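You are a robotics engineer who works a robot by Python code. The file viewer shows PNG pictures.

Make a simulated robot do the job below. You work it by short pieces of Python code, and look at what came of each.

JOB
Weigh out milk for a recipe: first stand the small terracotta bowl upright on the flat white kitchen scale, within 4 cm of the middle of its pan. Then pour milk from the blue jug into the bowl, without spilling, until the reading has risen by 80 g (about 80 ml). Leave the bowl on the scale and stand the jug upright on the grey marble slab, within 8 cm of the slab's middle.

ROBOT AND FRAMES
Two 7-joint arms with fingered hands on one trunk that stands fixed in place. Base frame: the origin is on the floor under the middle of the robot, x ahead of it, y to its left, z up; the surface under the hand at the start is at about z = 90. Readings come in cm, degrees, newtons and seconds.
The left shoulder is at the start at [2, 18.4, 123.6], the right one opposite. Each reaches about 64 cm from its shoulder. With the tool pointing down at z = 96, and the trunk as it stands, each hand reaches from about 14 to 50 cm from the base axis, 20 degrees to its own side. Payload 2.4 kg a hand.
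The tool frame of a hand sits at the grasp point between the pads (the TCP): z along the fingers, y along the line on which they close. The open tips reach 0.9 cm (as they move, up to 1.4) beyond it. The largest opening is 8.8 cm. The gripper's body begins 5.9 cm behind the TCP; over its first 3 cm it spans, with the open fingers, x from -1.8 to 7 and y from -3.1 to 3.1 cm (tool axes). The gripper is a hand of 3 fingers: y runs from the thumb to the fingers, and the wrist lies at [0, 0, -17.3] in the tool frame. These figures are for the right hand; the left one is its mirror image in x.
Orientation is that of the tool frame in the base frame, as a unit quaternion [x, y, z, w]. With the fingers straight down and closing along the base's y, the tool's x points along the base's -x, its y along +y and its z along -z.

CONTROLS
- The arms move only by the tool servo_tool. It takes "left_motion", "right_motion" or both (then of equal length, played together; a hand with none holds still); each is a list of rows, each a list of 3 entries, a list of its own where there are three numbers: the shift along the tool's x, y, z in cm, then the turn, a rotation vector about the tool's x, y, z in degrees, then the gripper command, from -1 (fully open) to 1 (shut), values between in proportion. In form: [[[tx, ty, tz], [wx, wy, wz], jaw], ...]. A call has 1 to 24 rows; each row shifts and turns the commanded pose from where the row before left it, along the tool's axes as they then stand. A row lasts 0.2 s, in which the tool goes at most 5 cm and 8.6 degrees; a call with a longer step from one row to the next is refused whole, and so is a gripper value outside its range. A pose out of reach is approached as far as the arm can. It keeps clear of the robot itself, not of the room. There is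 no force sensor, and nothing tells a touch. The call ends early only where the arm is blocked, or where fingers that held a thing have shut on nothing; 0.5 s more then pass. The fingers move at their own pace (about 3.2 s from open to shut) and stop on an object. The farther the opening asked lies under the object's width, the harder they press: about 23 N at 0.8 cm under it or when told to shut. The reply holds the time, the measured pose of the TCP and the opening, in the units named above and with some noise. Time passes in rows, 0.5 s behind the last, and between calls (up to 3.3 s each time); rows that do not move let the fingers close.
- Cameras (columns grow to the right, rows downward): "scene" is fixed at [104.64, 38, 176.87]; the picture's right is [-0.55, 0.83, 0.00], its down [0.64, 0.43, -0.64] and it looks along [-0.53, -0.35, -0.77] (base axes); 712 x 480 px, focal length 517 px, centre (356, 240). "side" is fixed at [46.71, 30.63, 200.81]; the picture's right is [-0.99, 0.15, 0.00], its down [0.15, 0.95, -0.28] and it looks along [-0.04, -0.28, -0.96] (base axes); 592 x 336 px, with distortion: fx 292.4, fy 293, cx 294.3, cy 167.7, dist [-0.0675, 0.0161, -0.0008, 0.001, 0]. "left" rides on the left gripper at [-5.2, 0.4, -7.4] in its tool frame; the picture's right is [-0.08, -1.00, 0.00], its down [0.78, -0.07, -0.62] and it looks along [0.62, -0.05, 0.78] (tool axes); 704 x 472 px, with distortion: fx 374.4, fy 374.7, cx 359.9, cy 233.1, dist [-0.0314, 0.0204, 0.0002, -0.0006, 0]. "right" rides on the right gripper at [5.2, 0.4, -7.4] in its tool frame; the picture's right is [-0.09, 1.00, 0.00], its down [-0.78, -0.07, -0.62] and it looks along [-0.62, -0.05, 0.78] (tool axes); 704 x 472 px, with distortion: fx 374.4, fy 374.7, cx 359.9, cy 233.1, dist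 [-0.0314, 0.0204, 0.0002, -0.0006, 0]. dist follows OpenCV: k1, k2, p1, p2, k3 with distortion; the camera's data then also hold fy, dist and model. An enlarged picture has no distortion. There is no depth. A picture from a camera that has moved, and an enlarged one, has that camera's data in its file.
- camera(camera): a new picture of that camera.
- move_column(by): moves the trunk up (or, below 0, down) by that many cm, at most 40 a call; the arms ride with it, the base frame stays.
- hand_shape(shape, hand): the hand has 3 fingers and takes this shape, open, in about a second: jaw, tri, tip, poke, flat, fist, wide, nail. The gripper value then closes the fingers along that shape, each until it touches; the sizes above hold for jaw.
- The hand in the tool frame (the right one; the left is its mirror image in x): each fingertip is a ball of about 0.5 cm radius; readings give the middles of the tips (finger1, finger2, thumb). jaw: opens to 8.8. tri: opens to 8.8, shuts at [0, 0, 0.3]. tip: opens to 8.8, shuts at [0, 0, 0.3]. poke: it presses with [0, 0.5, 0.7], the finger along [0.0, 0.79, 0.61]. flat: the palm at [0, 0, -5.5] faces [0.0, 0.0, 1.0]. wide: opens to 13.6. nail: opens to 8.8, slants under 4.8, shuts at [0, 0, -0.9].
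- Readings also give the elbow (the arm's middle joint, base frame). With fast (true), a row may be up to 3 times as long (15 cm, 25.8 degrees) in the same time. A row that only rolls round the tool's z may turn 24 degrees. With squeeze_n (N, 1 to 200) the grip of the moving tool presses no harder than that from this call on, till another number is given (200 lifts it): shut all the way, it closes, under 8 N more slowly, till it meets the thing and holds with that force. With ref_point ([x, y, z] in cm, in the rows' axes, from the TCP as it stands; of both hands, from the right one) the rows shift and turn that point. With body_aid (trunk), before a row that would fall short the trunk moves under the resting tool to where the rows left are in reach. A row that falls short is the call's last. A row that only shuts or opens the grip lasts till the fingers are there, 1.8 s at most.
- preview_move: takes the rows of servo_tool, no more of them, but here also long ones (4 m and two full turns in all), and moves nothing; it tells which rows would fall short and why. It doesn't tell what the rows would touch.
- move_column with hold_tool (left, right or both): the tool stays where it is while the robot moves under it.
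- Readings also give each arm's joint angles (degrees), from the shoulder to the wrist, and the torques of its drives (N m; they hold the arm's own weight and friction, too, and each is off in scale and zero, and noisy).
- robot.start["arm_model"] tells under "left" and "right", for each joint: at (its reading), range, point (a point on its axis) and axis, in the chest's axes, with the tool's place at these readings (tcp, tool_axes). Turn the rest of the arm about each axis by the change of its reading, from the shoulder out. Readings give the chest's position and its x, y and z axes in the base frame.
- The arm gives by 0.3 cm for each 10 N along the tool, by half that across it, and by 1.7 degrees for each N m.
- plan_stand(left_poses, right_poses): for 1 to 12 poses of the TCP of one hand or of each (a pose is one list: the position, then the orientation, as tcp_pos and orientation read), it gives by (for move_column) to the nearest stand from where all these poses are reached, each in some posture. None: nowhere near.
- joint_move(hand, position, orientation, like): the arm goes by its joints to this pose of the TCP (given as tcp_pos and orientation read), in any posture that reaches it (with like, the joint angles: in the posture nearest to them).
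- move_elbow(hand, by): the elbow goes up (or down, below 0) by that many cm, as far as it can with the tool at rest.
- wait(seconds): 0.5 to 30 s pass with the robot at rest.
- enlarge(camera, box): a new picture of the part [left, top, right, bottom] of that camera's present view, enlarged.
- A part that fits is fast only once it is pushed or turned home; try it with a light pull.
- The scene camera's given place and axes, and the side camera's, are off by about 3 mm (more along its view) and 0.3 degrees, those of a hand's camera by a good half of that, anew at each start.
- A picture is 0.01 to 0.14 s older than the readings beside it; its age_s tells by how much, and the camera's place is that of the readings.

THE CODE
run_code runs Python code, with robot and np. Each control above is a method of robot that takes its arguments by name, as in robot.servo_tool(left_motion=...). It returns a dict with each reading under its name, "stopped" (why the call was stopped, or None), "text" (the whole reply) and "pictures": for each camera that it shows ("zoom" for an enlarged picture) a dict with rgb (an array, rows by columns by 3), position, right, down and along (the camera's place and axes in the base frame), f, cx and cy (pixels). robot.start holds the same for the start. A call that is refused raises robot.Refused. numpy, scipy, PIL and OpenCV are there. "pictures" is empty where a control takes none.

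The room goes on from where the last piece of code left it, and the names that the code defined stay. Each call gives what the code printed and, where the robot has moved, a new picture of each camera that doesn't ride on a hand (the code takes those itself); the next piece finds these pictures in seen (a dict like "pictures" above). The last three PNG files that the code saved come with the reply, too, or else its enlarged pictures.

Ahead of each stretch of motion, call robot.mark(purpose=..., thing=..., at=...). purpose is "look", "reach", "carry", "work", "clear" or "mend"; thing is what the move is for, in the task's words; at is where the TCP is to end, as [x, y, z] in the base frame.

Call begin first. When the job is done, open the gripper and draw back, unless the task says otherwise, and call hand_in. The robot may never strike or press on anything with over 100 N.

Request:
begin()

```text
The code runs in /workdir/runs/start0.
time: 0.0
left_tcp_pos: [35.35, 21.48, 127.72]
left_orientation: [0.0, 1.0, 0.0, 0.0]
left_finger_gap: 8.79
left_shape: jaw
left_fingertips: [[-0.71, 4.9, 0.28], [0.88, 4.84, 0.28], [0.05, -4.98, 0.32]]
left_joint angles: [157.2, -5.5, -15.6, 74.6, 11.0, -84.7, 76.5]
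left_joint torques: [4.44, 0.08, -0.22, -1.46, 0.06, 0.06, 0.04]
left_elbow: [13.81, 17.05, 144.64]
right_tcp_pos: [35.88, -8.75, 123.26]
right_orientation: [0.0, 1.0, 0.0, 0.0]
right_finger_gap: 8.8
right_shape: jaw
right_fingertips: [[0.74, 4.94, 0.39], [-0.76, 4.93, 0.39], [-0.03, -4.95, 0.28]]
right_joint angles: [149.8, 2.9, 28.6, 77.4, -16.6, -77.1, -62.2]
right_joint torques: [5.77, 0.65, 0.81, -1.99, 0.0, -0.03, -0.01]
right_elbow: [15.94, -18.46, 143.14]
trunk travel left (down, up): [-44.9, 38.1]
chest position: [0.03, 0.12, 123.61]
chest axes: [[1.0, -0.0004, -0.0003], [0.0004, 1.0, 0.0], [0.0003, 0.0, 1.0]]
at 0 s; pictures: scene, side
```

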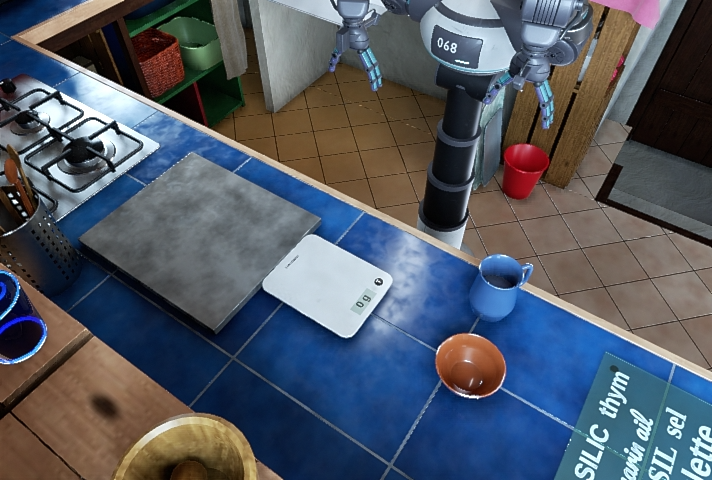

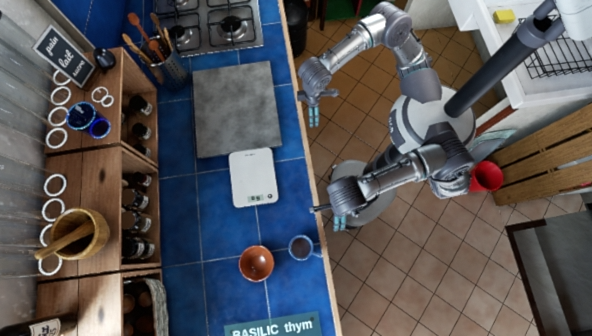

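```python
import json
print(robot.start.keys())
for k,v in robot.start['pictures'].items():
    print(k,{a:b for a,b in v.items() if a!='rgb'})
print(robot.start['arm_model'])
from PIL import Image
Z={}
def zoom(cam,box,name):
    r=robot.enlarge(camera=cam,box=box)
    p=r['pictures']['zoom']; Z[name]=p
    Image.fromarray(np.asarray(p['rgb']).astype(np.uint8)).save(name+'.png')
    print(name,np.asarray(p['rgb']).shape,{a:b for a,b in p.items() if a!='rgb'})
    return p
zoom('scene',[420,235,560,415],'z1')
zoom('side',[225,220,330,295],'z2')
zoom('scene',[250,220,410,350],'z3')
```

```text
dict_keys(['stopped', 'text', 'time', 'left_tcp_pos', 'left_orientation', 'left_finger_gap', 'left_shape', 'left_fingertips', 'left_joint angles', 'left_joint torques', 'left_elbow', 'right_tcp_pos', 'right_orientation', 'right_finger_gap', 'right_shape', 'right_fingertips', 'right_joint angles', 'right_joint torques', 'right_elbow', 'trunk travel left (down, up)', 'chest position', 'chest axes', 'pictures', 'arm_model'])
scene {'position': array([104.64,  38.  , 176.87]), 'right': array([-0.5529,  0.8333,  0.    ]), 'down': array([ 0.6432,  0.4268, -0.6358]), 'along': array([-0.5298, -0.3515, -0.7719]), 'f': 517.1, 'cx': 356.0, 'cy': 240.0, 'age_s': 0.103}
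right {'position': array([ 30.71,  -8.19, 130.82]), 'right': array([ 8.640e-02,  9.962e-01, -5.000e-04]), 'down': array([ 0.7803, -0.0674,  0.6218]), 'along': array([ 0.6194, -0.0541, -0.7833]), 'f': 374.4, 'cx': 359.9, 'cy': 233.1, 'fy': 374.7, 'dist': array([-0.0314,  0.0204,  0.0002, -0.0006,  0.    ]), 'model': 'radial', 'age_s': 0.098}
left {'position': array([ 40.5 ,  22.  , 135.21]), 'right': array([ 8.500e-02, -9.964e-01,  2.000e-04]), 'down': array([-0.781 , -0.0666,  0.6209]), 'along': array([-0.6186, -0.0529, -0.7839]), 'f': 374.4, 'cx': 359.9, 'cy': 233.1, 'fy': 374.7, 'dist': array([-0.0314,  0.0204,  0.0002, -0.0006,  0.    ]), 'model': 'radial', 'age_s': 0.091}
side {'position': array([ 46.71,  30.63, 200.81]), 'right': array([-0.9879,  0.1549,  0.    ]), 'down': array([ 0.1486,  0.9474, -0.2836]), 'along': array([-0.0439, -0.2801, -0.959 ]), 'f': 292.4, 'cx': 294.3, 'cy': 167.7, 'fy': 293.0, 'dist': array([-0.0675,  0.0161, -0.0008,  0.001 ,  0.    ]), 'model': 'radial', 'age_s': 0.106}
{'left': {'at': [157.24, -5.52, -15.58, 74.61, 10.96, -84.68, 76.49], 'range': [[-66.0, 170.0], [-23.0, 147.0], [-147.0, 147.0], [2.0, 144.0], [-164.0, 164.0], [-115.0, 115.0], [-172.0, 172.0]], 'point': [[1.97, 12.32, 0.02], [1.97, 18.43, 0.02], [4.73, 17.74, 6.61], [13.53, 16.83, 21.07], [20.72, 18.04, 22.98], [35.25, 21.53, 21.59], [35.26, 21.53, 16.09]], 'axis': [[0.0, -1.0, 0.0], [-0.9222, 0.0, 0.3866], [-0.3848, 0.0962, -0.918], [-0.2118, 0.9588, 0.1893], [-0.9683, -0.2322, 0.0925], [0.2332, -0.9724, 0.0], [-0.0002, -0.0001, 1.0]], 'slides': [False, False, False, False, False, False, False], 'tcp': [35.26, 21.53, 4.28], 'tool_axes': [[-1.0, 0.0004, -0.0002], [0.0004, 1.0, 0.0001], [0.0002, 0.0001, -1.0]]}, 'right': {'at': [149.76, 2.9, 28.57, 77.36, -16.65, -77.14, -62.16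], 'range': [[-66.0, 170.0], [-23.0, 147.0], [-147.0, 147.0], [2.0, 144.0], [-164.0, 164.0], [-115.0, 115.0], [-172.0, 172.0]], 'point': [[1.97, -12.32, 0.02], [1.97, -18.43, 0.02], [5.58, -18.8, 6.22], [16.02, -18.39, 19.56], [22.95, -15.58, 20.44], [35.9, -8.75, 17.1], [35.9, -8.75, 11.6]], 'axis': [[0.0, -1.0, 0.0], [0.864, 0.0, -0.5035], [0.5028, -0.0505, 0.8629], [-0.3909, 0.8771, 0.2791], [0.8623, 0.455, -0.2222], [0.4667, -0.8844, 0.0002], [0.0004, 0.0, -1.0]], 'slides': [False, False, False, False, False, False, False], 'tcp': [35.91, -8.75, -0.21], 'tool_axes': [[-1.0, 0.0003, -0.0004], [0.0003, 1.0, 0.0], [0.0004, 0.0, -1.0]]}}
z1 (480, 712, 3) {'position': array([104.64,  38.  , 176.87]), 'right': array([-0.5529,  0.8333,  0.    ]), 'down': array([ 0.6432,  0.4268, -0.6358]), 'along': array([-0.5298, -0.3515, -0.7719]), 'f': 1378.8, 'cx': -1.3, 'cy': 13.3, 'age_s': 0.103}
z2 (335, 592, 3) {'position': array([ 46.71,  30.63, 200.81]), 'right': array([-0.9879,  0.1549,  0.    ]), 'down': array([ 0.1486,  0.9474, -0.2836]), 'along': array([-0.0439, -0.2801, -0.959 ]), 'f': 1270.1, 'cx': 370.7, 'cy': -227.5, 'age_s': 0.106}
z3 (480, 712, 3) {'position': array([104.64,  38.  , 176.87]), 'right': array([-0.5529,  0.8333,  0.    ]), 'down': array([ 0.6432,  0.4268, -0.6358]), 'along': array([-0.5298, -0.3515, -0.7719]), 'f': 1909.1, 'cx': 452.0, 'cy': 73.8, 'age_s': 0.103}
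at 0 s; pictures: z1.png, z2.png, z3.png
```

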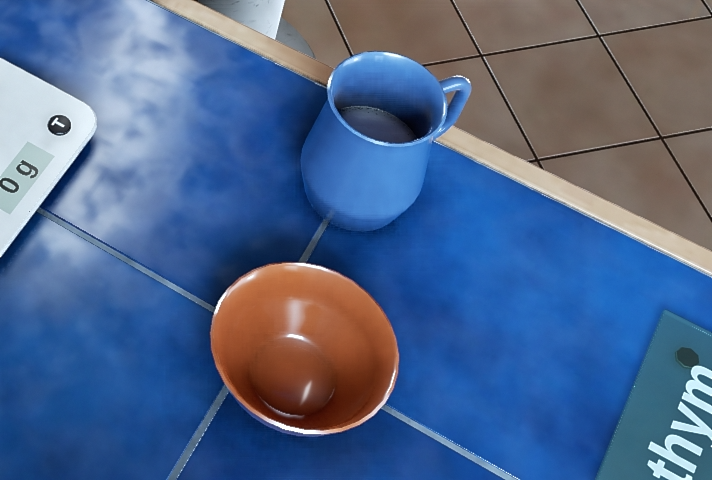

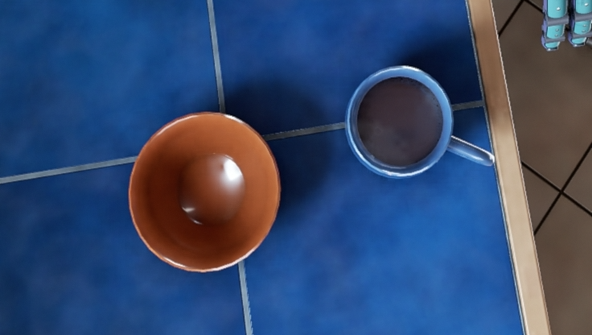

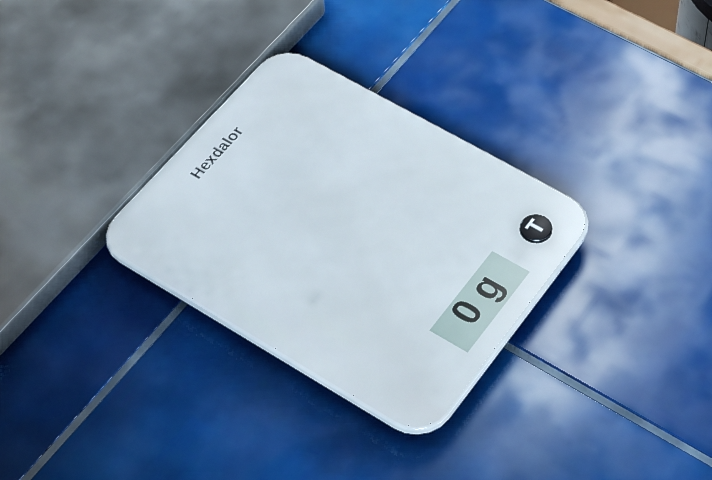

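```python
zoom('scene',[455,245,545,330],'z4')
zoom('side',[280,230,330,268],'z5')
r=robot.camera(camera='left'); Z['L0']=r['pictures']['left']
r2=robot.camera(camera='right'); Z['R0']=r2['pictures']['right']
Image.fromarray(np.vstack([Z['L0']['rgb'],Z['R0']['rgb']]).astype(np.uint8)).save('h.png')
```

```text
z4 (480, 712, 3) {'position': array([104.64,  38.  , 176.87]), 'right': array([-0.5529,  0.8333,  0.    ]), 'down': array([ 0.6432,  0.4268, -0.6358]), 'along': array([-0.5298, -0.3515, -0.7719]), 'f': 2919.9, 'cx': -457.2, 'cy': -28.2, 'age_s': 0.103}
z5 (335, 592, 3) {'position': array([ 46.71,  30.63, 200.81]), 'right': array([-0.9879,  0.1549,  0.    ]), 'down': array([ 0.1486,  0.9474, -0.2836]), 'along': array([-0.0439, -0.2801, -0.959 ]), 'f': 2531.8, 'cx': 202.6, 'cy': -540.1, 'age_s': 0.106}
at 0 s; pictures: z4.png, z5.png, h.png
```

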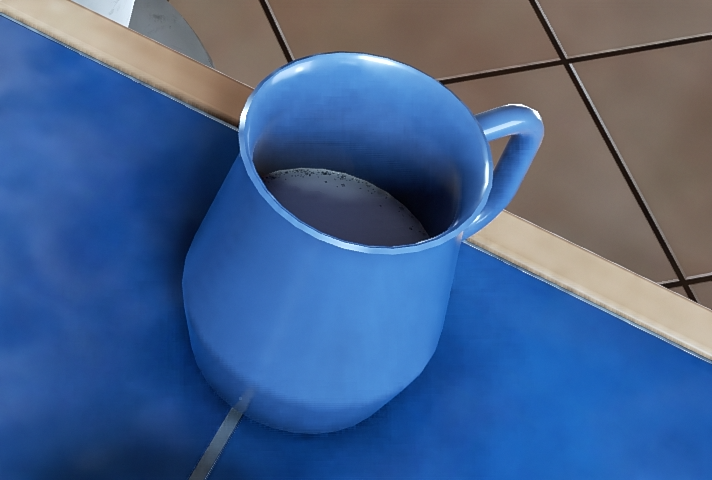

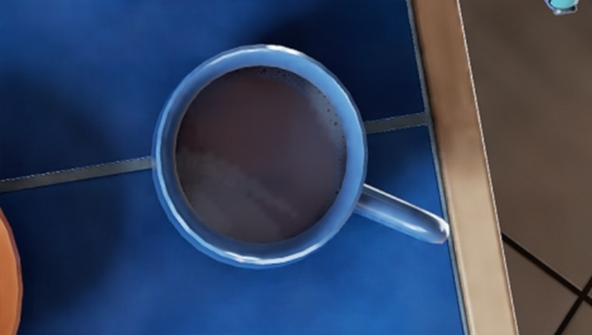

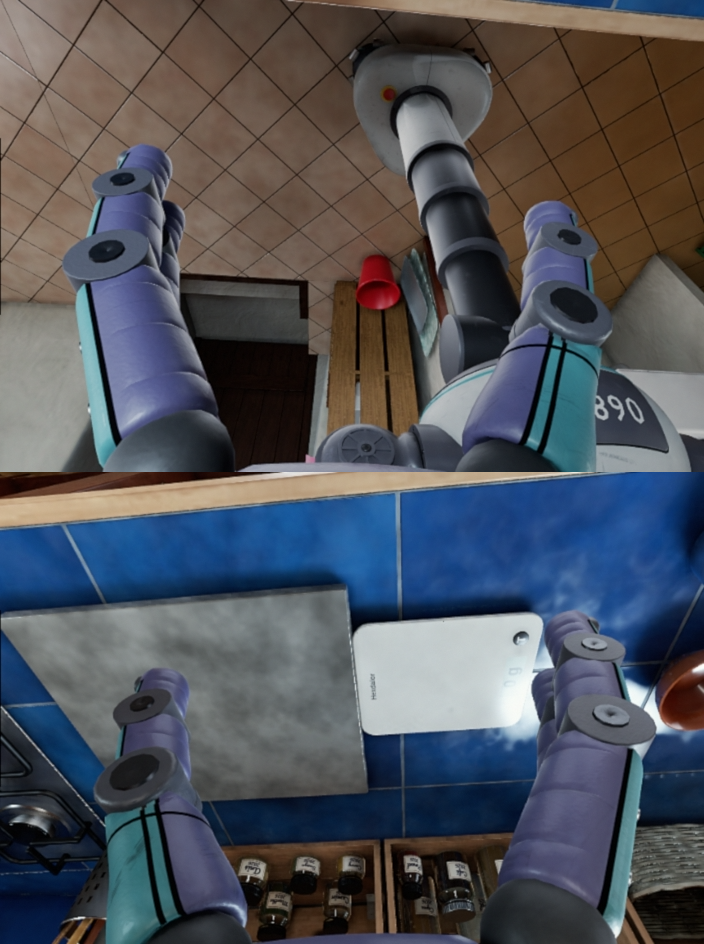

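```python
import cv2
from scipy.optimize import least_squares
from scipy.spatial.transform import Rotation as Rot, Slerp
def ray(p,u,v):
    if 'dist' in p:
        K=np.array([[p['f'],0,p['cx']],[0,p.get('fy',p['f']),p['cy']],[0,0,1]])
        x,y=cv2.undistortPoints(np.array([[[u,v]]],float),K,np.array(p['dist']))[0,0]
    else: x=(u-p['cx'])/p['f'];y=(v-p['cy'])/p['f']
    d=np.array(p['along'])+x*np.array(p['right'])+y*np.array(p['down'])
    return np.array(p['position'],float),d/np.linalg.norm(d)
def onz(p,u,v,z):
    o,d=ray(p,u,v);return o+d*(z-o[2])/d[2]
def proj(p,X):
    X=np.atleast_2d(X)-np.array(p['position'])
    c=np.stack([X@np.array(p['right']),X@np.array(p['down']),X@np.array(p['along'])],1)
    K=np.array([[p['f'],0,p['cx']],[0,p.get('fy',p['f']),p['cy']],[0,0,1]])
    return cv2.projectPoints(c,np.zeros(3),np.zeros(3),K,np.array(p.get('dist',np.zeros(5)),float))[0][:,0]
def tri(*obs):
    A=np.zeros((3,3));b=np.zeros(3);rs=[]
    for p,u,v in obs:
        o,d=ray(p,u,v);M=np.eye(3)-np.outer(d,d);A+=M;b+=M@o;rs.append((o,M))
    X=np.linalg.solve(A,b)
    return X.round(2),[round(float(np.linalg.norm(M@(X-o))),2) for o,M in rs]
def fitcirc(obs,x0):
    def res(x):
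        return [np.linalg.norm(onz(p,u,v,x[2])[:2]-x[:2])-x[3] for p,pts in obs for u,v in pts]
    s=least_squares(res,x0);return s.x.round(2),np.abs(s.fun).max().round(2)
np.set_printoptions(suppress=True,precision=2)
print('jug rim',fitcirc([(Z['z4'],[(239,125),(260,84),(300,58),(345,52),(400,62),(450,93),(485,135),(493,175),(480,215),(440,243),(390,254),(330,245),(280,215),(250,175)]),(Z['z5'],[(270,44),(367,150),(260,263),(157,160),(190,77),(340,80),(338,230),(185,230)])],[40,30,100,4]))
print('bowl rim',fitcirc([(Z['z1'],[(211,330),(230,285),(290,262),(350,282),(390,325),(399,360),(380,410),(320,435),(260,420),(222,378)]),(Z['z2'],[(129,192),(208,112),(281,190),(205,272),(150,138),(260,134),(260,246),(150,248)])],[50,30,96,6]))
print('tile cross',tri((Z['z1'],300,262),(Z['z2'],265,138)))
S=robot.start['pictures']
print('T',tri((Z['z3'],536,228),(Z['R0'],521,166),(S['side'],270.5,196)))
print('slab corner',tri((Z['z3'],324,-2),(Z['R0'],346,114),(S['side'],281,145.5)))
print('slab corner2',tri((S['scene'],215,331),(Z['R0'],367,320),(S['side'],197,158)))
print('slab corner3',tri((S['scene'],192,152),(Z['R0'],2,143),(S['side'],269.5,61)))
print('slab corner4',tri((S['scene'],79,238),(S['side'],193,71)))
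print('tile x',tri((S['scene'],234,357),(Z['R0'],404,306),(S['side'],198,175)))
zoom('side',[215,135,295,215],'z6')
zoom('side',[180,50,300,170],'z7')
zoom('scene',[425,322,515,410],'z8')
```

```text
jug rim (array([ 44.1 ,  29.31, 100.87,   4.01]), np.float64(0.36))
bowl rim (array([60.22, 32.04, 94.21,  6.06]), np.float64(0.27))
tile cross (array([54.95, 28.97, 94.39]), [0.43, 0.43])
T (array([52.7 ,  8.71, 92.02]), [0.38, 0.33, 0.45])
slab corner (array([ 45.42, -10.92,  91.49]), [0.37, 0.07, 0.31])
slab corner2 (array([ 79.13, -10.93,  91.97]), [0.49, 0.4, 0.11])
slab corner3 (array([ 45.1 , -50.59,  91.67]), [0.17, 0.42, 0.55])
slab corner4 (array([ 78.56, -51.17,  91.67]), [0.47, 0.47])
tile x (array([80.17, -5.11, 88.94]), [0.25, 0.11, 0.16])
z6 (335, 592, 3) {'position': array([ 46.71,  30.63, 200.81]), 'right': array([-0.99,  0.15,  0.  ]), 'down': array([ 0.15,  0.95, -0.28]), 'along': array([-0.04, -0.28, -0.96]), 'f': 1217.8, 'cx': 460.9, 'cy': 136.5, 'age_s': 0.106}
z7 (335, 592, 3) {'position': array([ 46.71,  30.63, 200.81]), 'right': array([-0.99,  0.15,  0.  ]), 'down': array([ 0.15,  0.95, -0.28]), 'along': array([-0.04, -0.28, -0.96]), 'f': 800.6, 'cx': 448.0, 'cy': 328.1, 'age_s': 0.106}
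z8 (480, 712, 3) {'position': array([104.64,  38.  , 176.87]), 'right': array([-0.55,  0.83,  0.  ]), 'down': array([ 0.64,  0.43, -0.64]), 'along': array([-0.53, -0.35, -0.77]), 'f': 2820.3, 'cx': -265.8, 'cy': -447.3, 'age_s': 0.103}
at 0 s; pictures: z6.png, z7.png, z8.png
```

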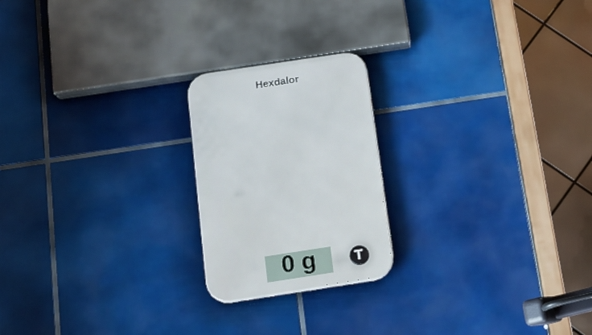

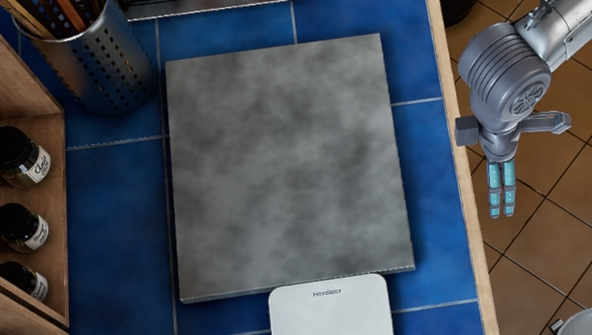

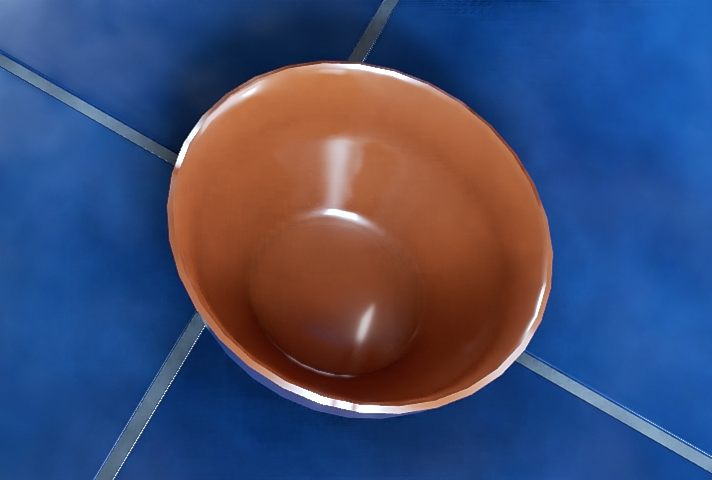

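```python
zoom('scene',[300,0,420,100],'z9')
zoom('scene',[460,20,600,140],'z10')
zoom('side',[290,40,360,135],'z11')
print('scale',[onz(Z['z6'],u,v,92) for u,v in [(187,77),(365,51),(397,274),(208,305)]])
print('scale',[onz(Z['z3'],u,v,92) for u,v in [(97,242),(283,44),(598,209),(423,444)]])
print('handle tip',tri((Z['z4'],535,122),(Z['z5'],440,232)))
for z in [94,95,96,97,98]:
    print(z,[round(float(np.linalg.norm(onz(Z['z4'],u,v,z)[:2]-onz(Z['z4'],366,153,100.87)[:2])),2) for u,v in [(265,178),(305,168),(350,176),(400,204),(428,235)]])
print('rim centres',onz(Z['z4'],366,153,100.87),onz(Z['z5'],262,153.5,100.87))
print('counter edge',onz(Z['z5'],430,120,90),onz(Z['z5'],476,120,90),onz(Z['z6'],507,92,90),onz(Z['z6'],527,92,90))
```

```text
z9 (480, 712, 3) {'position': array([104.64,  38.  , 176.87]), 'right': array([-0.55,  0.83,  0.  ]), 'down': array([ 0.64,  0.43, -0.64]), 'along': array([-0.53, -0.35, -0.77]), 'f': 2481.9, 'cx': 336.8, 'cy': 1152.0, 'age_s': 0.103}
z10 (480, 712, 3) {'position': array([104.64,  38.  , 176.87]), 'right': array([-0.55,  0.83,  0.  ]), 'down': array([ 0.64,  0.43, -0.64]), 'along': array([-0.53, -0.35, -0.77]), 'f': 2068.2, 'cx': -340.0, 'cy': 880.0, 'age_s': 0.103}
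z11 (335, 592, 3) {'position': array([ 46.71,  30.63, 200.81]), 'right': array([-0.99,  0.15,  0.  ]), 'down': array([ 0.15,  0.95, -0.28]), 'along': array([-0.04, -0.28, -0.96]), 'f': 1012.3, 'cx': 188.4, 'cy': 447.4, 'age_s': 0.106}
scale [array([ 66.4 , -10.96,  92.  ]), array([ 49.43, -10.94,  92.  ]), array([49.42, 10.73, 92.  ]), array([66.53, 10.88, 92.  ])]
scale [array([ 66.68, -10.06,  92.  ]), array([ 49.96, -10.11,  92.  ]), array([49.94, 11.24, 92.  ]), array([67.03, 11.32, 92.  ])]
handle tip (array([37.73, 33.19, 98.18]), [0.27, 0.27])
94 [4.12, 4.34, 4.32, 4.24, 4.18]
95 [3.58, 3.62, 3.53, 3.52, 3.62]
96 [3.14, 2.94, 2.75, 2.83, 3.16]
97 [2.84, 2.33, 1.96, 2.22, 2.84]
98 [2.74, 1.85, 1.18, 1.74, 2.71]
rim centres [ 44.15  29.56 100.87] [ 44.17  29.   100.87]
counter edge [36.64 28.57 90.  ] [34.71 28.87 90.  ] [36.58 -5.45 90.  ] [34.68 -5.15 90.  ]
at 0 s; pictures: z9.png, z10.png, z11.png
```

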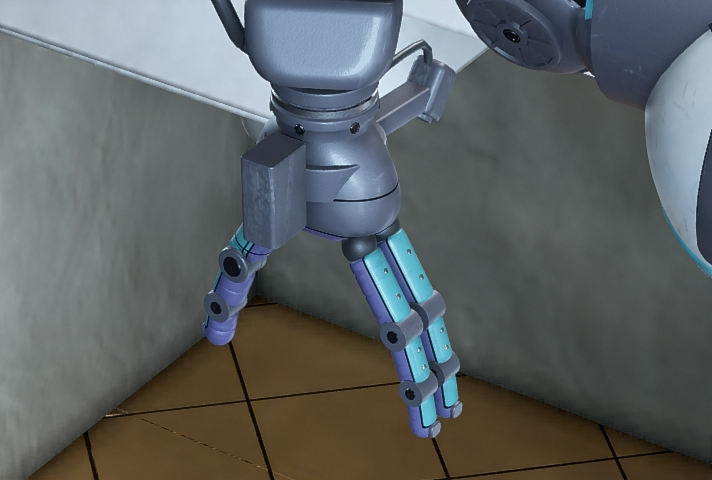

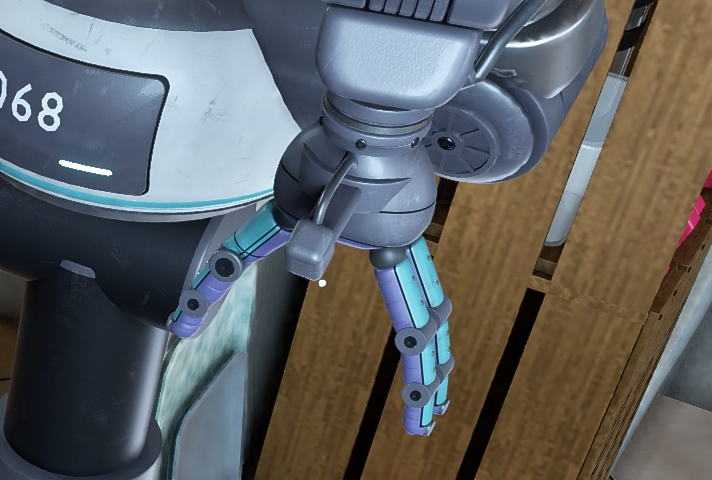

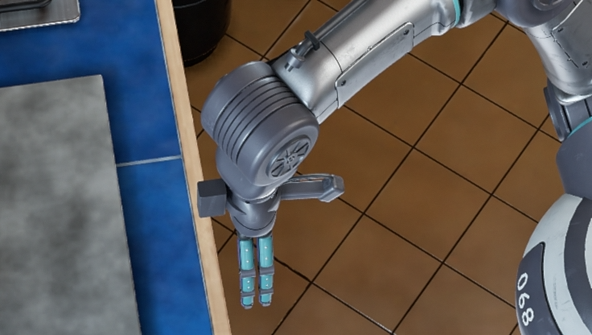

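```python
def overlay(p,circles,name,pts=None):
    im=np.ascontiguousarray(np.asarray(p['rgb']).astype(np.uint8)).copy()
    a=np.linspace(0,2*np.pi,90)
    for c in circles:
        X=np.stack([c[0]+c[3]*np.cos(a),c[1]+c[3]*np.sin(a),c[2]+0*a],1)
        for u,v in proj(p,X): cv2.circle(im,(int(round(u)),int(round(v))),1,(255,255,0),-1)
    if pts is not None:
        for u,v in proj(p,np.array(pts,float)): cv2.circle(im,(int(round(u)),int(round(v))),3,(255,0,0),-1)
    Image.fromarray(im).save(name+'.png');return im
sil=[(240,152),(228,176),(215,200),(202,224),(190,248),(184,268),(183,290),(186,320),(193,355),(215,392),(260,425),(310,434),(355,425),(405,392),(430,362),(437,345),(443,325),(452,285),(457,262),(462,240)]
c=np.array([44.15,29.56])
for z in np.arange(89.5,101,0.5):
    d=[np.linalg.norm(onz(Z['z4'],u,v,z)[:2]-c) for u,v in sil]
    print(z,round(min(d[:10]),2),round(min(d[10:13]),2),round(min(d[13:]),2))
prof=[(90,3.6),(91,4.2),(93,4.55),(96,4.2),(99,3.75),(100.87,4.0)]
overlay(Z['z4'],[(44.15,29.56,z,r) for z,r in prof],'o1')
print('bowl bottom',fitcirc([(Z['z8'],[(250,290),(330,210),(420,295),(335,375),(275,232),(395,232),(280,352)]),(Z['z2'],[(180,190),(213,154),(245,188),(212,223)])],[60,32,91,3]))
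print('bowl rim',fitcirc([(Z['z8'],[(167,210),(185,135),(260,75),(345,61),(450,92),(520,160),(552,260),(530,340),(460,395),(365,413),(270,385),(200,312)]),(Z['z2'],[(129,192),(208,112),(281,190),(205,272),(150,138),(260,134),(260,246),(150,248)])],[50,30,96,6]))
def tcp(r,h): return np.array(r[h+'_tcp_pos'],float),Rot.from_quat(r[h+'_orientation'])
for h,n in [('right','z9'),('left','z10')]:
    P,R=tcp(robot.start,h); overlay(Z[n],[],'o_'+n,P+R.apply(robot.start[h+'_fingertips']))
```

```text
89.5 3.68 3.62 4.0
90.0 3.87 3.83 4.01
90.5 3.98 4.06 4.06
91.0 4.09 4.3 4.13
91.5 4.24 4.56 4.24
92.0 4.33 4.82 4.35
92.5 4.41 5.09 4.34
93.0 4.39 5.38 4.32
93.5 4.32 5.66 4.27
94.0 4.26 5.95 4.25
94.5 4.24 6.25 4.21
95.0 4.15 6.55 4.11
95.5 4.09 6.86 4.04
96.0 4.06 7.16 4.01
96.5 3.97 7.47 3.93
97.0 3.91 7.78 3.88
97.5 3.89 8.1 3.84
98.0 3.83 8.41 3.77
98.5 3.77 8.73 3.74
99.0 3.75 9.05 3.75
99.5 3.78 9.37 3.81
100.0 3.84 9.69 3.9
100.5 3.94 10.01 4.02
bowl bottom (array([60.16, 32.07, 89.8 ,  2.81]), np.float64(0.38))
bowl rim (array([60.21, 32.04, 94.33,  6.05]), np.float64(0.26))
at 0 s; pictures: o1.png, o_z9.png, o_z10.png
```

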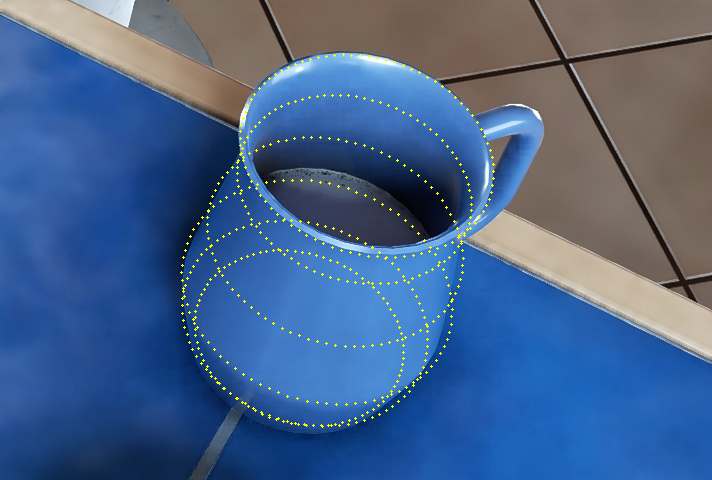

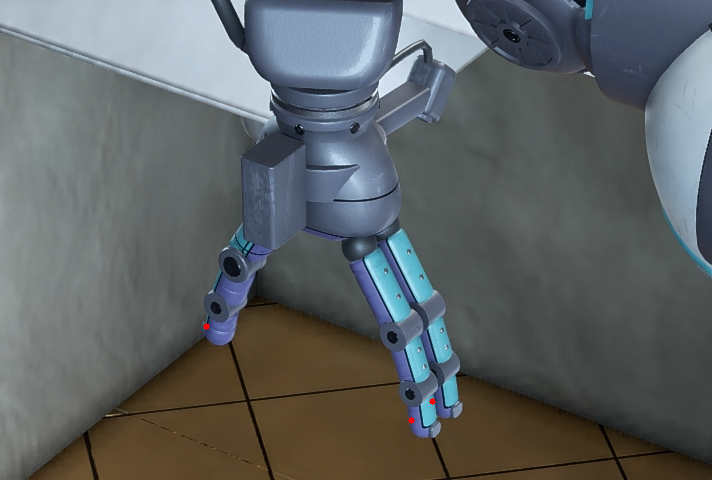

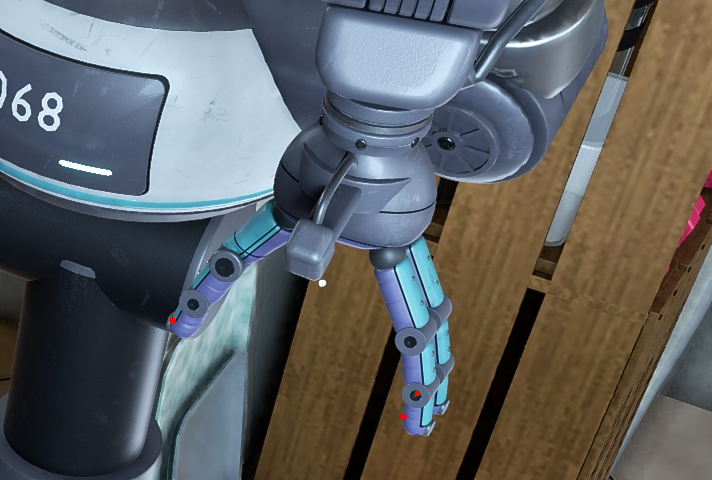

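```python
zoom('side',[300,185,370,240],'z12')
a=zoom('scene',[190,300,280,380],'z13')
b=zoom('right',[330,100,560,330],'z14')
```

```text
z12 (335, 592, 3) {'position': array([ 46.71,  30.63, 200.81]), 'right': array([-0.99,  0.15,  0.  ]), 'down': array([ 0.15,  0.95, -0.28]), 'along': array([-0.04, -0.28, -0.96]), 'f': 1763.5, 'cx': 48.6, 'cy': -104.3, 'age_s': 0.106}
z13 (480, 712, 3) {'position': array([104.64,  38.  , 176.87]), 'right': array([-0.55,  0.83,  0.  ]), 'down': array([ 0.64,  0.43, -0.64]), 'along': array([-0.53, -0.35, -0.77]), 'f': 3102.4, 'cx': 1082.0, 'cy': -360.0, 'age_s': 0.103}
z14 (474, 704, 3) {'position': array([ 30.71,  -8.19, 130.82]), 'right': array([ 0.09,  1.  , -0.  ]), 'down': array([ 0.78, -0.07,  0.62]), 'along': array([ 0.62, -0.05, -0.78]), 'f': 764.0, 'cx': 176.1, 'cy': 274.2, 'age_s': 0.098}
at 0 s; pictures: z12.png, z13.png, z14.png
```

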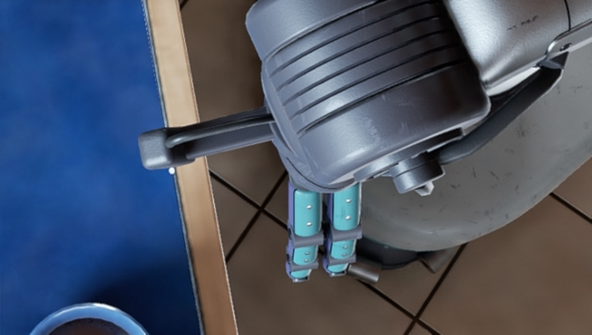

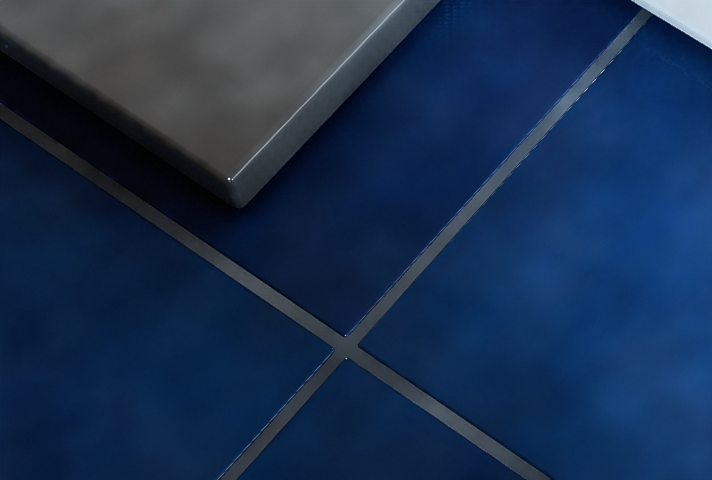

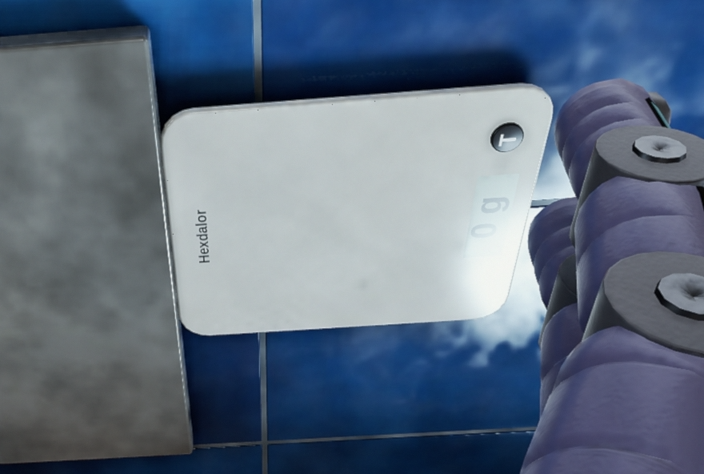

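```python
camof={n:'scene' for n in ['z1','z3','z4','z8','z9','z10','z13']}
camof.update({n:'side' for n in ['z2','z5','z6','z7','z11','z12']}); camof.update({'z14':'right','R0':'right'})
def corr(p,x):
    q=dict(p);R=Rot.from_rotvec(np.radians(x[3:]))
    q['position']=np.array(p['position'])+x[:3]
    for k in['right','down','along']:q[k]=R.apply(np.array(p[k]))
    return q
feats={
'T':[('z3',536,228),('z6',359,255),('z14',507,137)],
'zero':[('z3',466,311),('z6',288,264),('z14',484,231)],
'hex':[('z3',217,153),('z6',277.5,82),('z14',203,236)],
'cross':[('z13',346,347),('z6',47,160),('z14',265,442)],
'slabA':[('z13',230,181),('z6',54,92),('z14',190,453)],
'slabB':[('z6',410,42),('z14',146,39)],
'd1':[('z3',491,252),('z6',331,247)],'d2':[('z3',530,272),('z6',333,273)],'d3':[('z3',468,352),('z6',268,282)],'d4':[('z3',430,329),('z6',265,256)],
'jug':[('z4',366,152),('z5',262,153.5)],'bowl':[('z8',359.5,234),('z2',205,191.5)],
}
PL,RL=tcp(robot.start,'left');PR,RR=tcp(robot.start,'right')
tl=PL+RL.apply([[-0.8,4.9,0.3],[0.8,4.9,0.3],[0,-5,0.3]]);tr=PR+RR.apply([[0.8,4.9,0.3],[-0.8,4.9,0.3],[0,-5,0.3]])
known=[('z9',219,333,tr[2]),('z9',424,427,tr[1]),('z9',446,409,tr[0]),('z10',182,326,tl[2]),('z10',415,424,tl[0]),('z11',248,301,tr[1]),('z11',266,299,tr[0]),('z12',298,268,tl[0]),('z12',335,263,tl[1])]
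names=list(feats);X0=np.array([tri(*[(Z[n],u,v) for n,u,v in feats[k]])[0] for k in names])
ci={'scene':0,'side':1,'right':2}
def res(x):
    C=x[:18].reshape(3,6);X=x[18:].reshape(-1,3);r=[]
    for k,P in zip(names,X):
        for n,u,v in feats[k]:
            p=corr(Z[n],C[ci[camof[n]]]);s=p['f']*0.08/np.linalg.norm(P-p['position'])
            r+=list((proj(p,P)[0]-[u,v])/s)
    for n,u,v,P in known:
        p=corr(Z[n],C[ci[camof[n]]]);s=p['f']*0.15/np.linalg.norm(P-p['position'])
        r+=list((proj(p,P)[0]-[u,v])/s)
    r+=list(C[0]/0.3)+list(C[1]/0.3)+list(C[2]/0.18)
    return r
s=least_squares(res,np.r_[np.zeros(18),X0.ravel()])
CAL=s.x[:18].reshape(3,6);print(CAL,np.abs(s.fun).max())
for k,P in zip(names,s.x[18:].reshape(-1,3)):print(k,P)
def C(n,cam=None):
    cam=cam or camof[n]; return corr(Z[n],CAL[ci[cam]])
print('jug rim',fitcirc([(C('z4'),[(239,125),(260,84),(300,58),(345,52),(400,62),(450,93),(485,135),(493,175),(480,215),(440,243),(390,254),(330,245),(280,215),(250,175)]),(C('z5'),[(270,44),(367,150),(260,263),(157,160),(190,77),(340,80),(338,230),(185,230)])],[40,30,100,4]))
print('bowl rim',fitcirc([(C('z8'),[(167,210),(185,135),(260,75),(345,61),(450,92),(520,160),(552,260),(530,340),(460,395),(365,413),(270,385),(200,312)]),(C('z2'),[(129,192),(208,112),(281,190),(205,272),(150,138),(260,134),(260,246),(150,248)])],[50,30,96,6]))
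print('bowl bottom',fitcirc([(C('z8'),[(250,290),(330,210),(420,295),(335,375),(275,232),(395,232),(280,352)]),(C('z2'),[(180,190),(213,154),(245,188),(212,223)])],[60,32,91,3]))
print('handle tip',tri((C('z4'),535,122),(C('z5'),436,230)))
print('scale',[onz(C('z6'),u,v,92) for u,v in [(187,77),(365,51),(397,274),(208,305)]])
print('slab',[onz(C('z7'),u,v,91.8) for u,v in [(166,61),(380,33),(414,266),(181,299)]])
```

```text
[[ 0.06 -0.15  0.14 -0.19 -0.    0.13]
 [ 0.15 -0.05 -0.2   0.01 -0.13  0.08]
 [ 0.02 -0.03 -0.06 -0.02  0.01  0.  ]] 1.0395060087909305
T [52.98  8.53 92.21]
zero [59.45  8.31 92.18]
hex [58.44 -9.03 92.1 ]
cross [80.91 -5.33 90.25]
slabA [ 79.26 -11.28  92.2 ]
slabB [ 45.56 -11.09  92.24]
d1 [55.44  7.28 91.87]
d2 [55.53  9.76 92.13]
d3 [61.4   9.67 92.02]
d4 [61.4   7.3  92.14]
jug [ 44.57  29.01 101.49]
bowl [60.58 31.82 94.84]
jug rim (array([ 44.56,  28.99, 101.53,   3.98]), np.float64(0.08))
bowl rim (array([60.53, 31.73, 95.  ,  6.01]), np.float64(0.12))
bowl bottom (array([60.5 , 31.74, 90.5 ,  2.8 ]), np.float64(0.25))
handle tip (array([38.37, 32.84, 99.03]), [0.09, 0.09])
scale [array([ 66.84, -10.9 ,  92.  ]), array([ 49.89, -10.9 ,  92.  ]), array([49.85, 10.73, 92.  ]), array([66.94, 10.9 , 92.  ])]
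slab [array([ 79.29, -51.32,  91.8 ]), array([ 45.35, -51.21,  91.8 ]), array([ 45.61, -11.23,  91.8 ]), array([ 79.33, -11.39,  91.8 ])]
at 0 s; pictures: none, as the robot has not moved
```

```python
AM=robot.start['arm_model']
def fk(h,q,chest):
    m=AM[h];R=np.eye(3);t=np.zeros(3);pts=[]
    for i in range(7):
        p=np.array(m['point'][i]);a=np.array(m['axis'][i]);a=a/np.linalg.norm(a)
        pts.append(R@p+t+chest)
        Ri=Rot.from_rotvec(a*np.radians(q[i]-m['at'][i])).as_matrix()
        t=R@(p-Ri@p)+t;R=R@Ri
    return R@np.array(m['tcp'])+t+chest,Rot.from_matrix(R@np.array(m['tool_axes']).T),pts
def ik(h,P,Rr,q0,chest,w=0.002):
    rg=np.array(AM[h]['range']);q0=np.clip(np.array(q0,float),rg[:,0]+.1,rg[:,1]-.1)
    def f(q):
        p,r,_=fk(h,q,chest);return np.r_[p-P,np.degrees((r*Rr.inv()).as_rotvec())*0.3,(q-q0)*w]
    s=least_squares(f,q0,bounds=(rg[:,0],rg[:,1]));return s.x,np.linalg.norm(s.fun[:6])
Rz=lambda a:Rot.from_euler('z',a,degrees=True)
DOWN=Rot.from_quat([0,1,0,0])
def frame(z,y):
    z=np.array(z,float);z/=np.linalg.norm(z);y=np.array(y,float);y-=z*(y@z);y/=np.linalg.norm(y)
    return Rot.from_matrix(np.stack([np.cross(y,z),y,z],1))
def Rside(phi,p):
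    p=np.radians(p);return Rz(phi)*frame([np.cos(p),0,-np.sin(p)],[0,-1,0])
def Rbowl(phi,t):
    t=np.radians(t);return Rz(phi)*frame([np.sin(t),0,-np.cos(t)],[1,0,0])
def pose(P,R):return list(map(float,P))+list(map(float,R.as_quat()))
for nm,kw in [('right to jug',dict(right_poses=[pose([44.55,29,98],Rside(60,5))])),('left to slab',dict(left_poses=[pose([58,-26.5,100],Rside(-45,5))])),
  ('plan',dict(left_poses=[pose([44.55,29,100.5],DOWN),pose([44,13,100.5],Rz(-125)*DOWN),pose([55.6,30.6,92.8],Rbowl(13,45)),pose([53.6,1,94.8],Rbowl(-15,45))],right_poses=[pose([44,13,98],Rside(45,8)),pose([58,-10,102],Rside(10,8)),pose([58.4,-7,103.6],Rot.from_rotvec(-np.radians(75)*Rz(10).apply([1,0,0]))*Rside(10,8)),pose([61,-31,100],Rside(-12,8))]))]:
    try: print(nm,robot.plan_stand(**kw)['text'])
    except Exception as e: print(nm,e)
for H in [112,115]:
    ch=np.array([0,0,H]);print('H',H)
    q=robot.start['left_joint angles']
    for P,R in [([44.55,29,106],DOWN),([44.55,29,100.5],DOWN),([44,21,103],Rz(-60)*DOWN),([44,13,100.5],Rz(-125)*DOWN),([50,28,102],Rbowl(13,35)),([55.6,30.6,92.8],Rbowl(13,45)),([53.6,1,94.8],Rbowl(-15,45))]:
        q,e=ik('left',np.array(P),R,q,ch);print('L',P,q.round(0),round(e,2),fk('left',q,ch)[2][3])
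    for q in [robot.start['right_joint angles'],[30,20,40,80,0,0,0]]:
      for P,R in [([39,8,100],Rside(45,8)),([44,13,98],Rside(45,8)),([56,-14,102],Rside(10,8)),([58.4,-7,103.6],Rot.from_rotvec(-np.radians(75)*Rz(10).apply([1,0,0]))*Rside(10,8)),([61,-31,100],Rside(-12,8))]:
        q,e=ik('right',np.array(P),R,q,ch);print('R',P,q.round(0),round(e,2),fk('right',q,ch)[2][3])
```

```text
right to jug by: None
left to slab by: None
plan by: None
H 112
L [44.55, 29, 106] [122.   9. -17.  37.  10. -85.  73.] 0.0 [ 23.19  22.85 122.48]
L [44.55, 29, 100.5] [120.   8. -16.  47.  10. -73.  72.] 0.0 [ 23.61  22.6  121.69]
L [44, 21, 103] [129.   3.  -1.  57.  -1. -71.  27.] 0.0 [ 22.27  19.88 124.87]
L [44, 13, 100.5] [125.  -0.  15.  58. -13. -68. -21.] 0.0 [ 23.04  17.63 123.62]
L [50, 28, 102] [133.   7.  -8.  77.  -1. -21.   3.] 0.0 [ 20.97  21.85 126.39]
L [55.6, 30.6, 92.8] [107.  12.  -4.  54.  -1.  -7.   2.] 0.0 [ 25.05  23.63 116.43]
L [53.6, 1, 94.8] [113. -21.   3.  59.   1.  -8.   7.] 0.0 [ 23.51   9.78 118.39]
R [39, 8, 100] [ 80.  24.  78. 111. -15.  45.   8.] 0.0 [ 24.49 -25.63 107.5 ]
R [44, 13, 98] [ 77.   9.  80.  85. -18.  34.  12.] 0.0 [ 25.24 -19.59 105.98]
R [56, -14, 102] [84. 37. 81. 83. -7. 36. 11.] 0.0 [ 22.48 -30.78 109.58]
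R [58.4, -7, 103.6] [ 97.  11.  56.  67.  -0.  50. -41.] 0.0 [ 25.86 -21.04 113.34]
R [61, -31, 100] [ 77.  34.  90.  47. -11.  25.  13.] 0.0 [ 22.68 -29.76 107.34]
R [39, 8, 100] [ 72.  25.  87. 111. -12.  43.  -3.] 0.0 [ 23.65 -25.99 104.81]
R [44, 13, 98] [ 70.  10.  88.  85. -15.  32.  -0.] 0.0 [ 24.55 -19.83 103.81]
R [56, -14, 102] [77. 37. 92. 83. -5. 36.  1.] 0.0 [ 22.05 -30.89 107.47]
R [58.4, -7, 103.6] [ 91.  14.  67.  67.  -5.  50. -50.] 0.0 [ 25.76 -22.04 111.44]
R [61, -31, 100] [ 72.  34. 103.  47. -11.  24.   2.] 0.0 [ 22.41 -29.64 106.04]
H 115
L [44.55, 29, 106] [122.   8. -17.  44.  10. -78.  72.] 0.0 [ 23.33  22.64 125.28]
L [44.55, 29, 100.5] [117.   8. -16.  50.  11. -68.  71.] 0.0 [ 24.06  22.61 123.61]
L [44, 21, 103] [126.   4.  -0.  60.  -2. -66.  28.] 0.0 [ 22.81  20.01 126.96]
L [44, 13, 100.5] [122.   0.  16.  60. -15. -63. -20.] 0.0 [ 23.66  17.76 125.43]
L [50, 28, 102] [129.   8.  -8.  78.  -1. -16.   3.] 0.0 [ 21.9   21.99 128.03]
L [55.6, 30.6, 92.8] [101.  12.  -3.  50.  -1.  -6.   2.] 0.0 [ 25.37  23.7  116.96]
L [53.6, 1, 94.8] [107. -22.   0.  56.   1.  -5.   7.] 0.0 [ 23.97   9.59 119.19]
R [39, 8, 100] [ 72.  23.  80. 108. -21.  42.   7.] 0.0 [ 23.67 -25.54 107.42]
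R [44, 13, 98] [ 69.   8.  83.  81. -25.  31.  11.] 0.0 [ 24.32 -19.23 106.12]
R [56, -14, 102] [ 76.  36.  86.  80. -14.  35.  12.] 0.0 [ 22.25 -30.36 109.94]
R [58.4, -7, 103.6] [ 89.  12.  62.  63.  -8.  50. -43.] 0.0 [ 25.83 -21.06 113.26]
R [61, -31, 100] [ 71.  31.  98.  40. -23.  22.  17.] 0.01 [ 22.76 -28.38 108.1 ]
R [39, 8, 100] [ 66.  24.  87. 108. -19.  40.  -2.] 0.0 [ 22.79 -25.76 105.44]
R [44, 13, 98] [ 64.   8.  90.  81. -22.  29.   2.] 0.0 [ 23.61 -19.34 104.53]
R [56, -14, 102] [ 71.  36.  96.  80. -13.  34.   3.] 0.0 [ 21.79 -30.34 108.34]
R [58.4, -7, 103.6] [ 84.  14.  71.  63. -11.  49. -49.] 0.0 [ 25.6  -21.67 111.84]
R [61, -31, 100] [ 67.  30. 110.  40. -24.  20.   8.] 0.01 [ 22.53 -28.17 107.16]
at 0 s; pictures: scene, side
```

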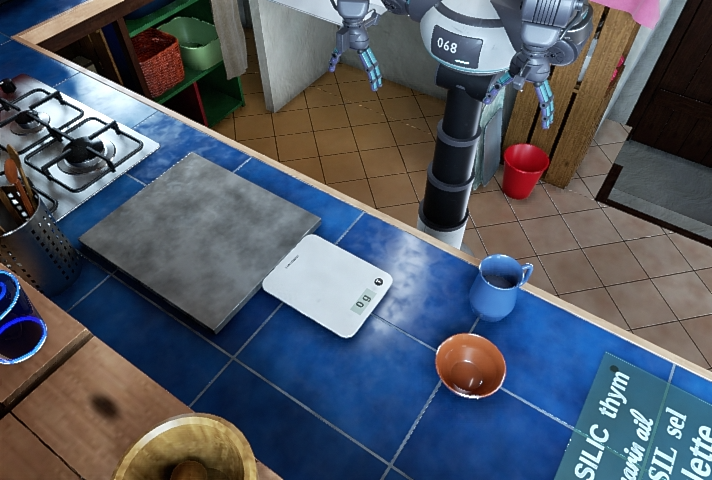

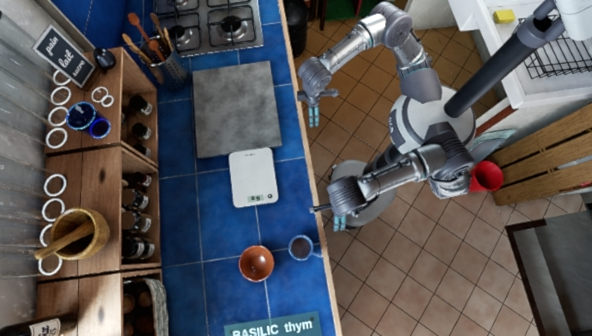

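```python
def Rpour(phi,p,th): return Rot.from_rotvec(-np.radians(th)*Rz(phi).apply([1,0,0]))*Rside(phi,p)
def ps(h,P,R):
    return robot.plan_stand(**{h+'_poses':[pose(P,R)]})['text']
for P,R in [([44.55,29,106],DOWN),([44.55,29,100.5],DOWN),([44,13,100.5],Rz(-125)*DOWN),([55.6,30.6,92.8],Rbowl(13,45)),([53.6,1,94.8],Rbowl(-15,45)),([53.8,2,94.8],Rbowl(-25,45))]:print('L',P,ps('left',P,R))
for P,R in [([44,13,98],Rside(45,8)),([58,-10,102],Rside(10,8)),([58.4,-7,103.6],Rpour(10,8,75)),([61,-31,100],Rside(-12,8)),([60,-31,100],Rside(-12,8)),([59,-30.5,100],Rside(-12,8)),([58,-30.5,100],Rside(-12,8))]:print('R',P,ps('right',P,R))
```

```text
L [44.55, 29, 106] by: 0.0
L [44.55, 29, 100.5] by: None
L [44, 13, 100.5] by: 0.0
L [55.6, 30.6, 92.8] by: -20.0
L [53.6, 1, 94.8] by: -10.0
L [53.8, 2, 94.8] by: -10.0
R [44, 13, 98] by: -20.0
R [58, -10, 102] by: -20.0
R [58.4, -7, 103.6] by: -20.0
R [61, -31, 100] by: -20.0
R [60, -31, 100] by: -20.0
R [59, -30.5, 100] by: -20.0
R [58, -30.5, 100] by: -20.0
at 0 s; pictures: scene, side
```

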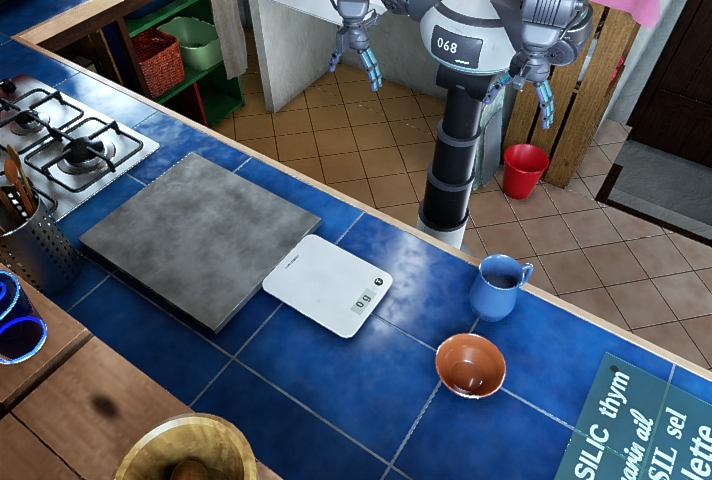

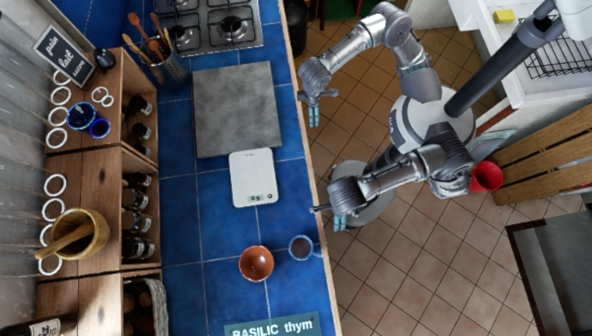

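```python
from scipy.interpolate import PchipInterpolator
ST={'r':robot.start}
CMD={h:[np.array(robot.start[h+'_tcp_pos'],float),DOWN,-1.0] for h in['left','right']}
def show(r,hs=('left','right')):
    ST['r']=r
    print('t',r['time'],'stopped',r['stopped'],'chest',r['chest position'])
    for h in hs:
        P,R=tcp(r,h)
        print(h,P,'err',P-CMD[h][0],np.degrees((R*CMD[h][1].inv()).as_rotvec()),'gap',r[h+'_finger_gap'],r[h+'_fingertips'],'q',r[h+'_joint angles'],'tau',r[h+'_joint torques'],'elbow',r[h+'_elbow'])
def path(h,wps,n=None,v=3.5,w=7.5,ease=0.6,g=None):
    Ps=[CMD[h][0]]+[np.array(a[0],float) for a in wps];Rs=[CMD[h][1]]+[a[1] for a in wps]
    d=[max(np.linalg.norm(Ps[i+1]-Ps[i])/v,np.degrees((Rs[i].inv()*Rs[i+1]).magnitude())/w,1e-3) for i in range(len(wps))]
    s=np.r_[0,np.cumsum(d)]
    if n is None:n=max(2,int(np.ceil(s[-1]*(1+0.5*ease))))
    u=np.arange(1,n+1)/n;u=np.clip(((1-ease)*u+ease*(3*u**2-2*u**3))*s[-1],0,s[-1])
    P=PchipInterpolator(s,np.array(Ps))(u);R=Slerp(s,Rot.concatenate(Rs))(u)
    g=CMD[h][2] if g is None else g
    return [(P[i],R[i],g) for i in range(n)]
def rows(h,pl):
    P,R,_=CMD[h];out=[]
    for p,r,g in pl:
        out.append([[float(a) for a in R.inv().apply(p-P)],[float(a) for a in np.degrees((R.inv()*r).as_rotvec())],float(g)]);P,R=p,r
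    return out
def prev(**pl):
    print(robot.preview_move(**{h+'_motion':rows(h,p) for h,p in pl.items()})['text'])
def go(kw=None,quiet=False,**pl):
    n=len(next(iter(pl.values())))
    for i in range(0,n,24):
        r=robot.servo_tool(**{h+'_motion':rows(h,p[i:i+24]) for h,p in pl.items()},**(kw or {}))
        for h,p in pl.items():CMD[h]=list(p[i:i+24][-1])
        if r['stopped']:print(r['text']);break
    ST['r']=r
    if not quiet:show(r,list(pl))
    return r
def cam(c,name):
    p=robot.camera(camera=c)['pictures'][c];Z[name]=p;camof[name]=c
    Image.fromarray(np.asarray(p['rgb']).astype(np.uint8)).save(name+'.png');return p
def zoom(c,box,name):
    p=robot.enlarge(camera=c,box=[int(b) for b in box])['pictures']['zoom'];Z[name]=p;camof[name]=c
    Image.fromarray(np.asarray(p['rgb']).astype(np.uint8)).save(name+'.png');return p
robot.mark(purpose='reach',thing='blue jug',at=[44.55,29.0,100.4])
r=robot.hand_shape(shape='wide',hand='left');show(r,['left'])
r=robot.move_column(by=-11)
for h in CMD:CMD[h][0]=CMD[h][0]+[0,0,-11]
show(r)
pl=path('left',[([44.2,28.8,105.5],DOWN)],g=-0.6)
prev(left=pl+[(np.array([44.55,29,100.4]),DOWN,-0.6)])
```

```text
t 0.9 stopped None chest [0.03, 0.12, 123.61]
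left [ 35.34  21.49 127.72] err [-0.01  0.01  0.  ] [0. 0. 0.] gap 13.18 [[-0.75, 6.97, -1.0], [0.77, 6.87, -1.01], [-0.05, -7.31, -1.43]] q [157.2, -5.5, -15.6, 74.6, 11.0, -84.7, 76.5] tau [4.44, 0.08, -0.17, -1.46, 0.08, 0.06, 0.04] elbow [13.81, 17.05, 144.64]
t 2.8 stopped None chest [0.02, 0.04, 112.58]
left [ 35.36  21.55 116.8 ] err [0.01 0.07 0.08] [0. 0. 0.] gap 13.59 [[-0.77, 7.31, -1.37], [0.79, 7.31, -1.42], [0.05, -7.32, -1.52]] q [157.2, -5.7, -15.8, 74.5, 11.2, -84.8, 76.3] tau [3.94, -0.16, -0.1, -1.27, 0.08, 0.14, 0.02] elbow [13.67, 16.71, 133.42]
right [ 35.89  -8.71 112.38] err [0.01 0.04 0.12] [0. 0. 0.] gap 8.8 [[0.74, 4.94, 0.39], [-0.76, 4.93, 0.39], [-0.03, -4.95, 0.28]] q [149.8, 2.9, 28.5, 77.3, -16.6, -77.2, -62.3] tau [5.22, 0.53, 0.59, -1.8, -0.01, 0.04, 0.03] elbow [15.84, -18.3, 132.06]
every row is in reach
left fingertips at the last pose, as now bent (base frame): [[45.3, 36.3, 101.9], [43.7, 36.3, 101.9], [44.5, 21.7, 102.0]]
at 3 s; pictures: scene, side
```

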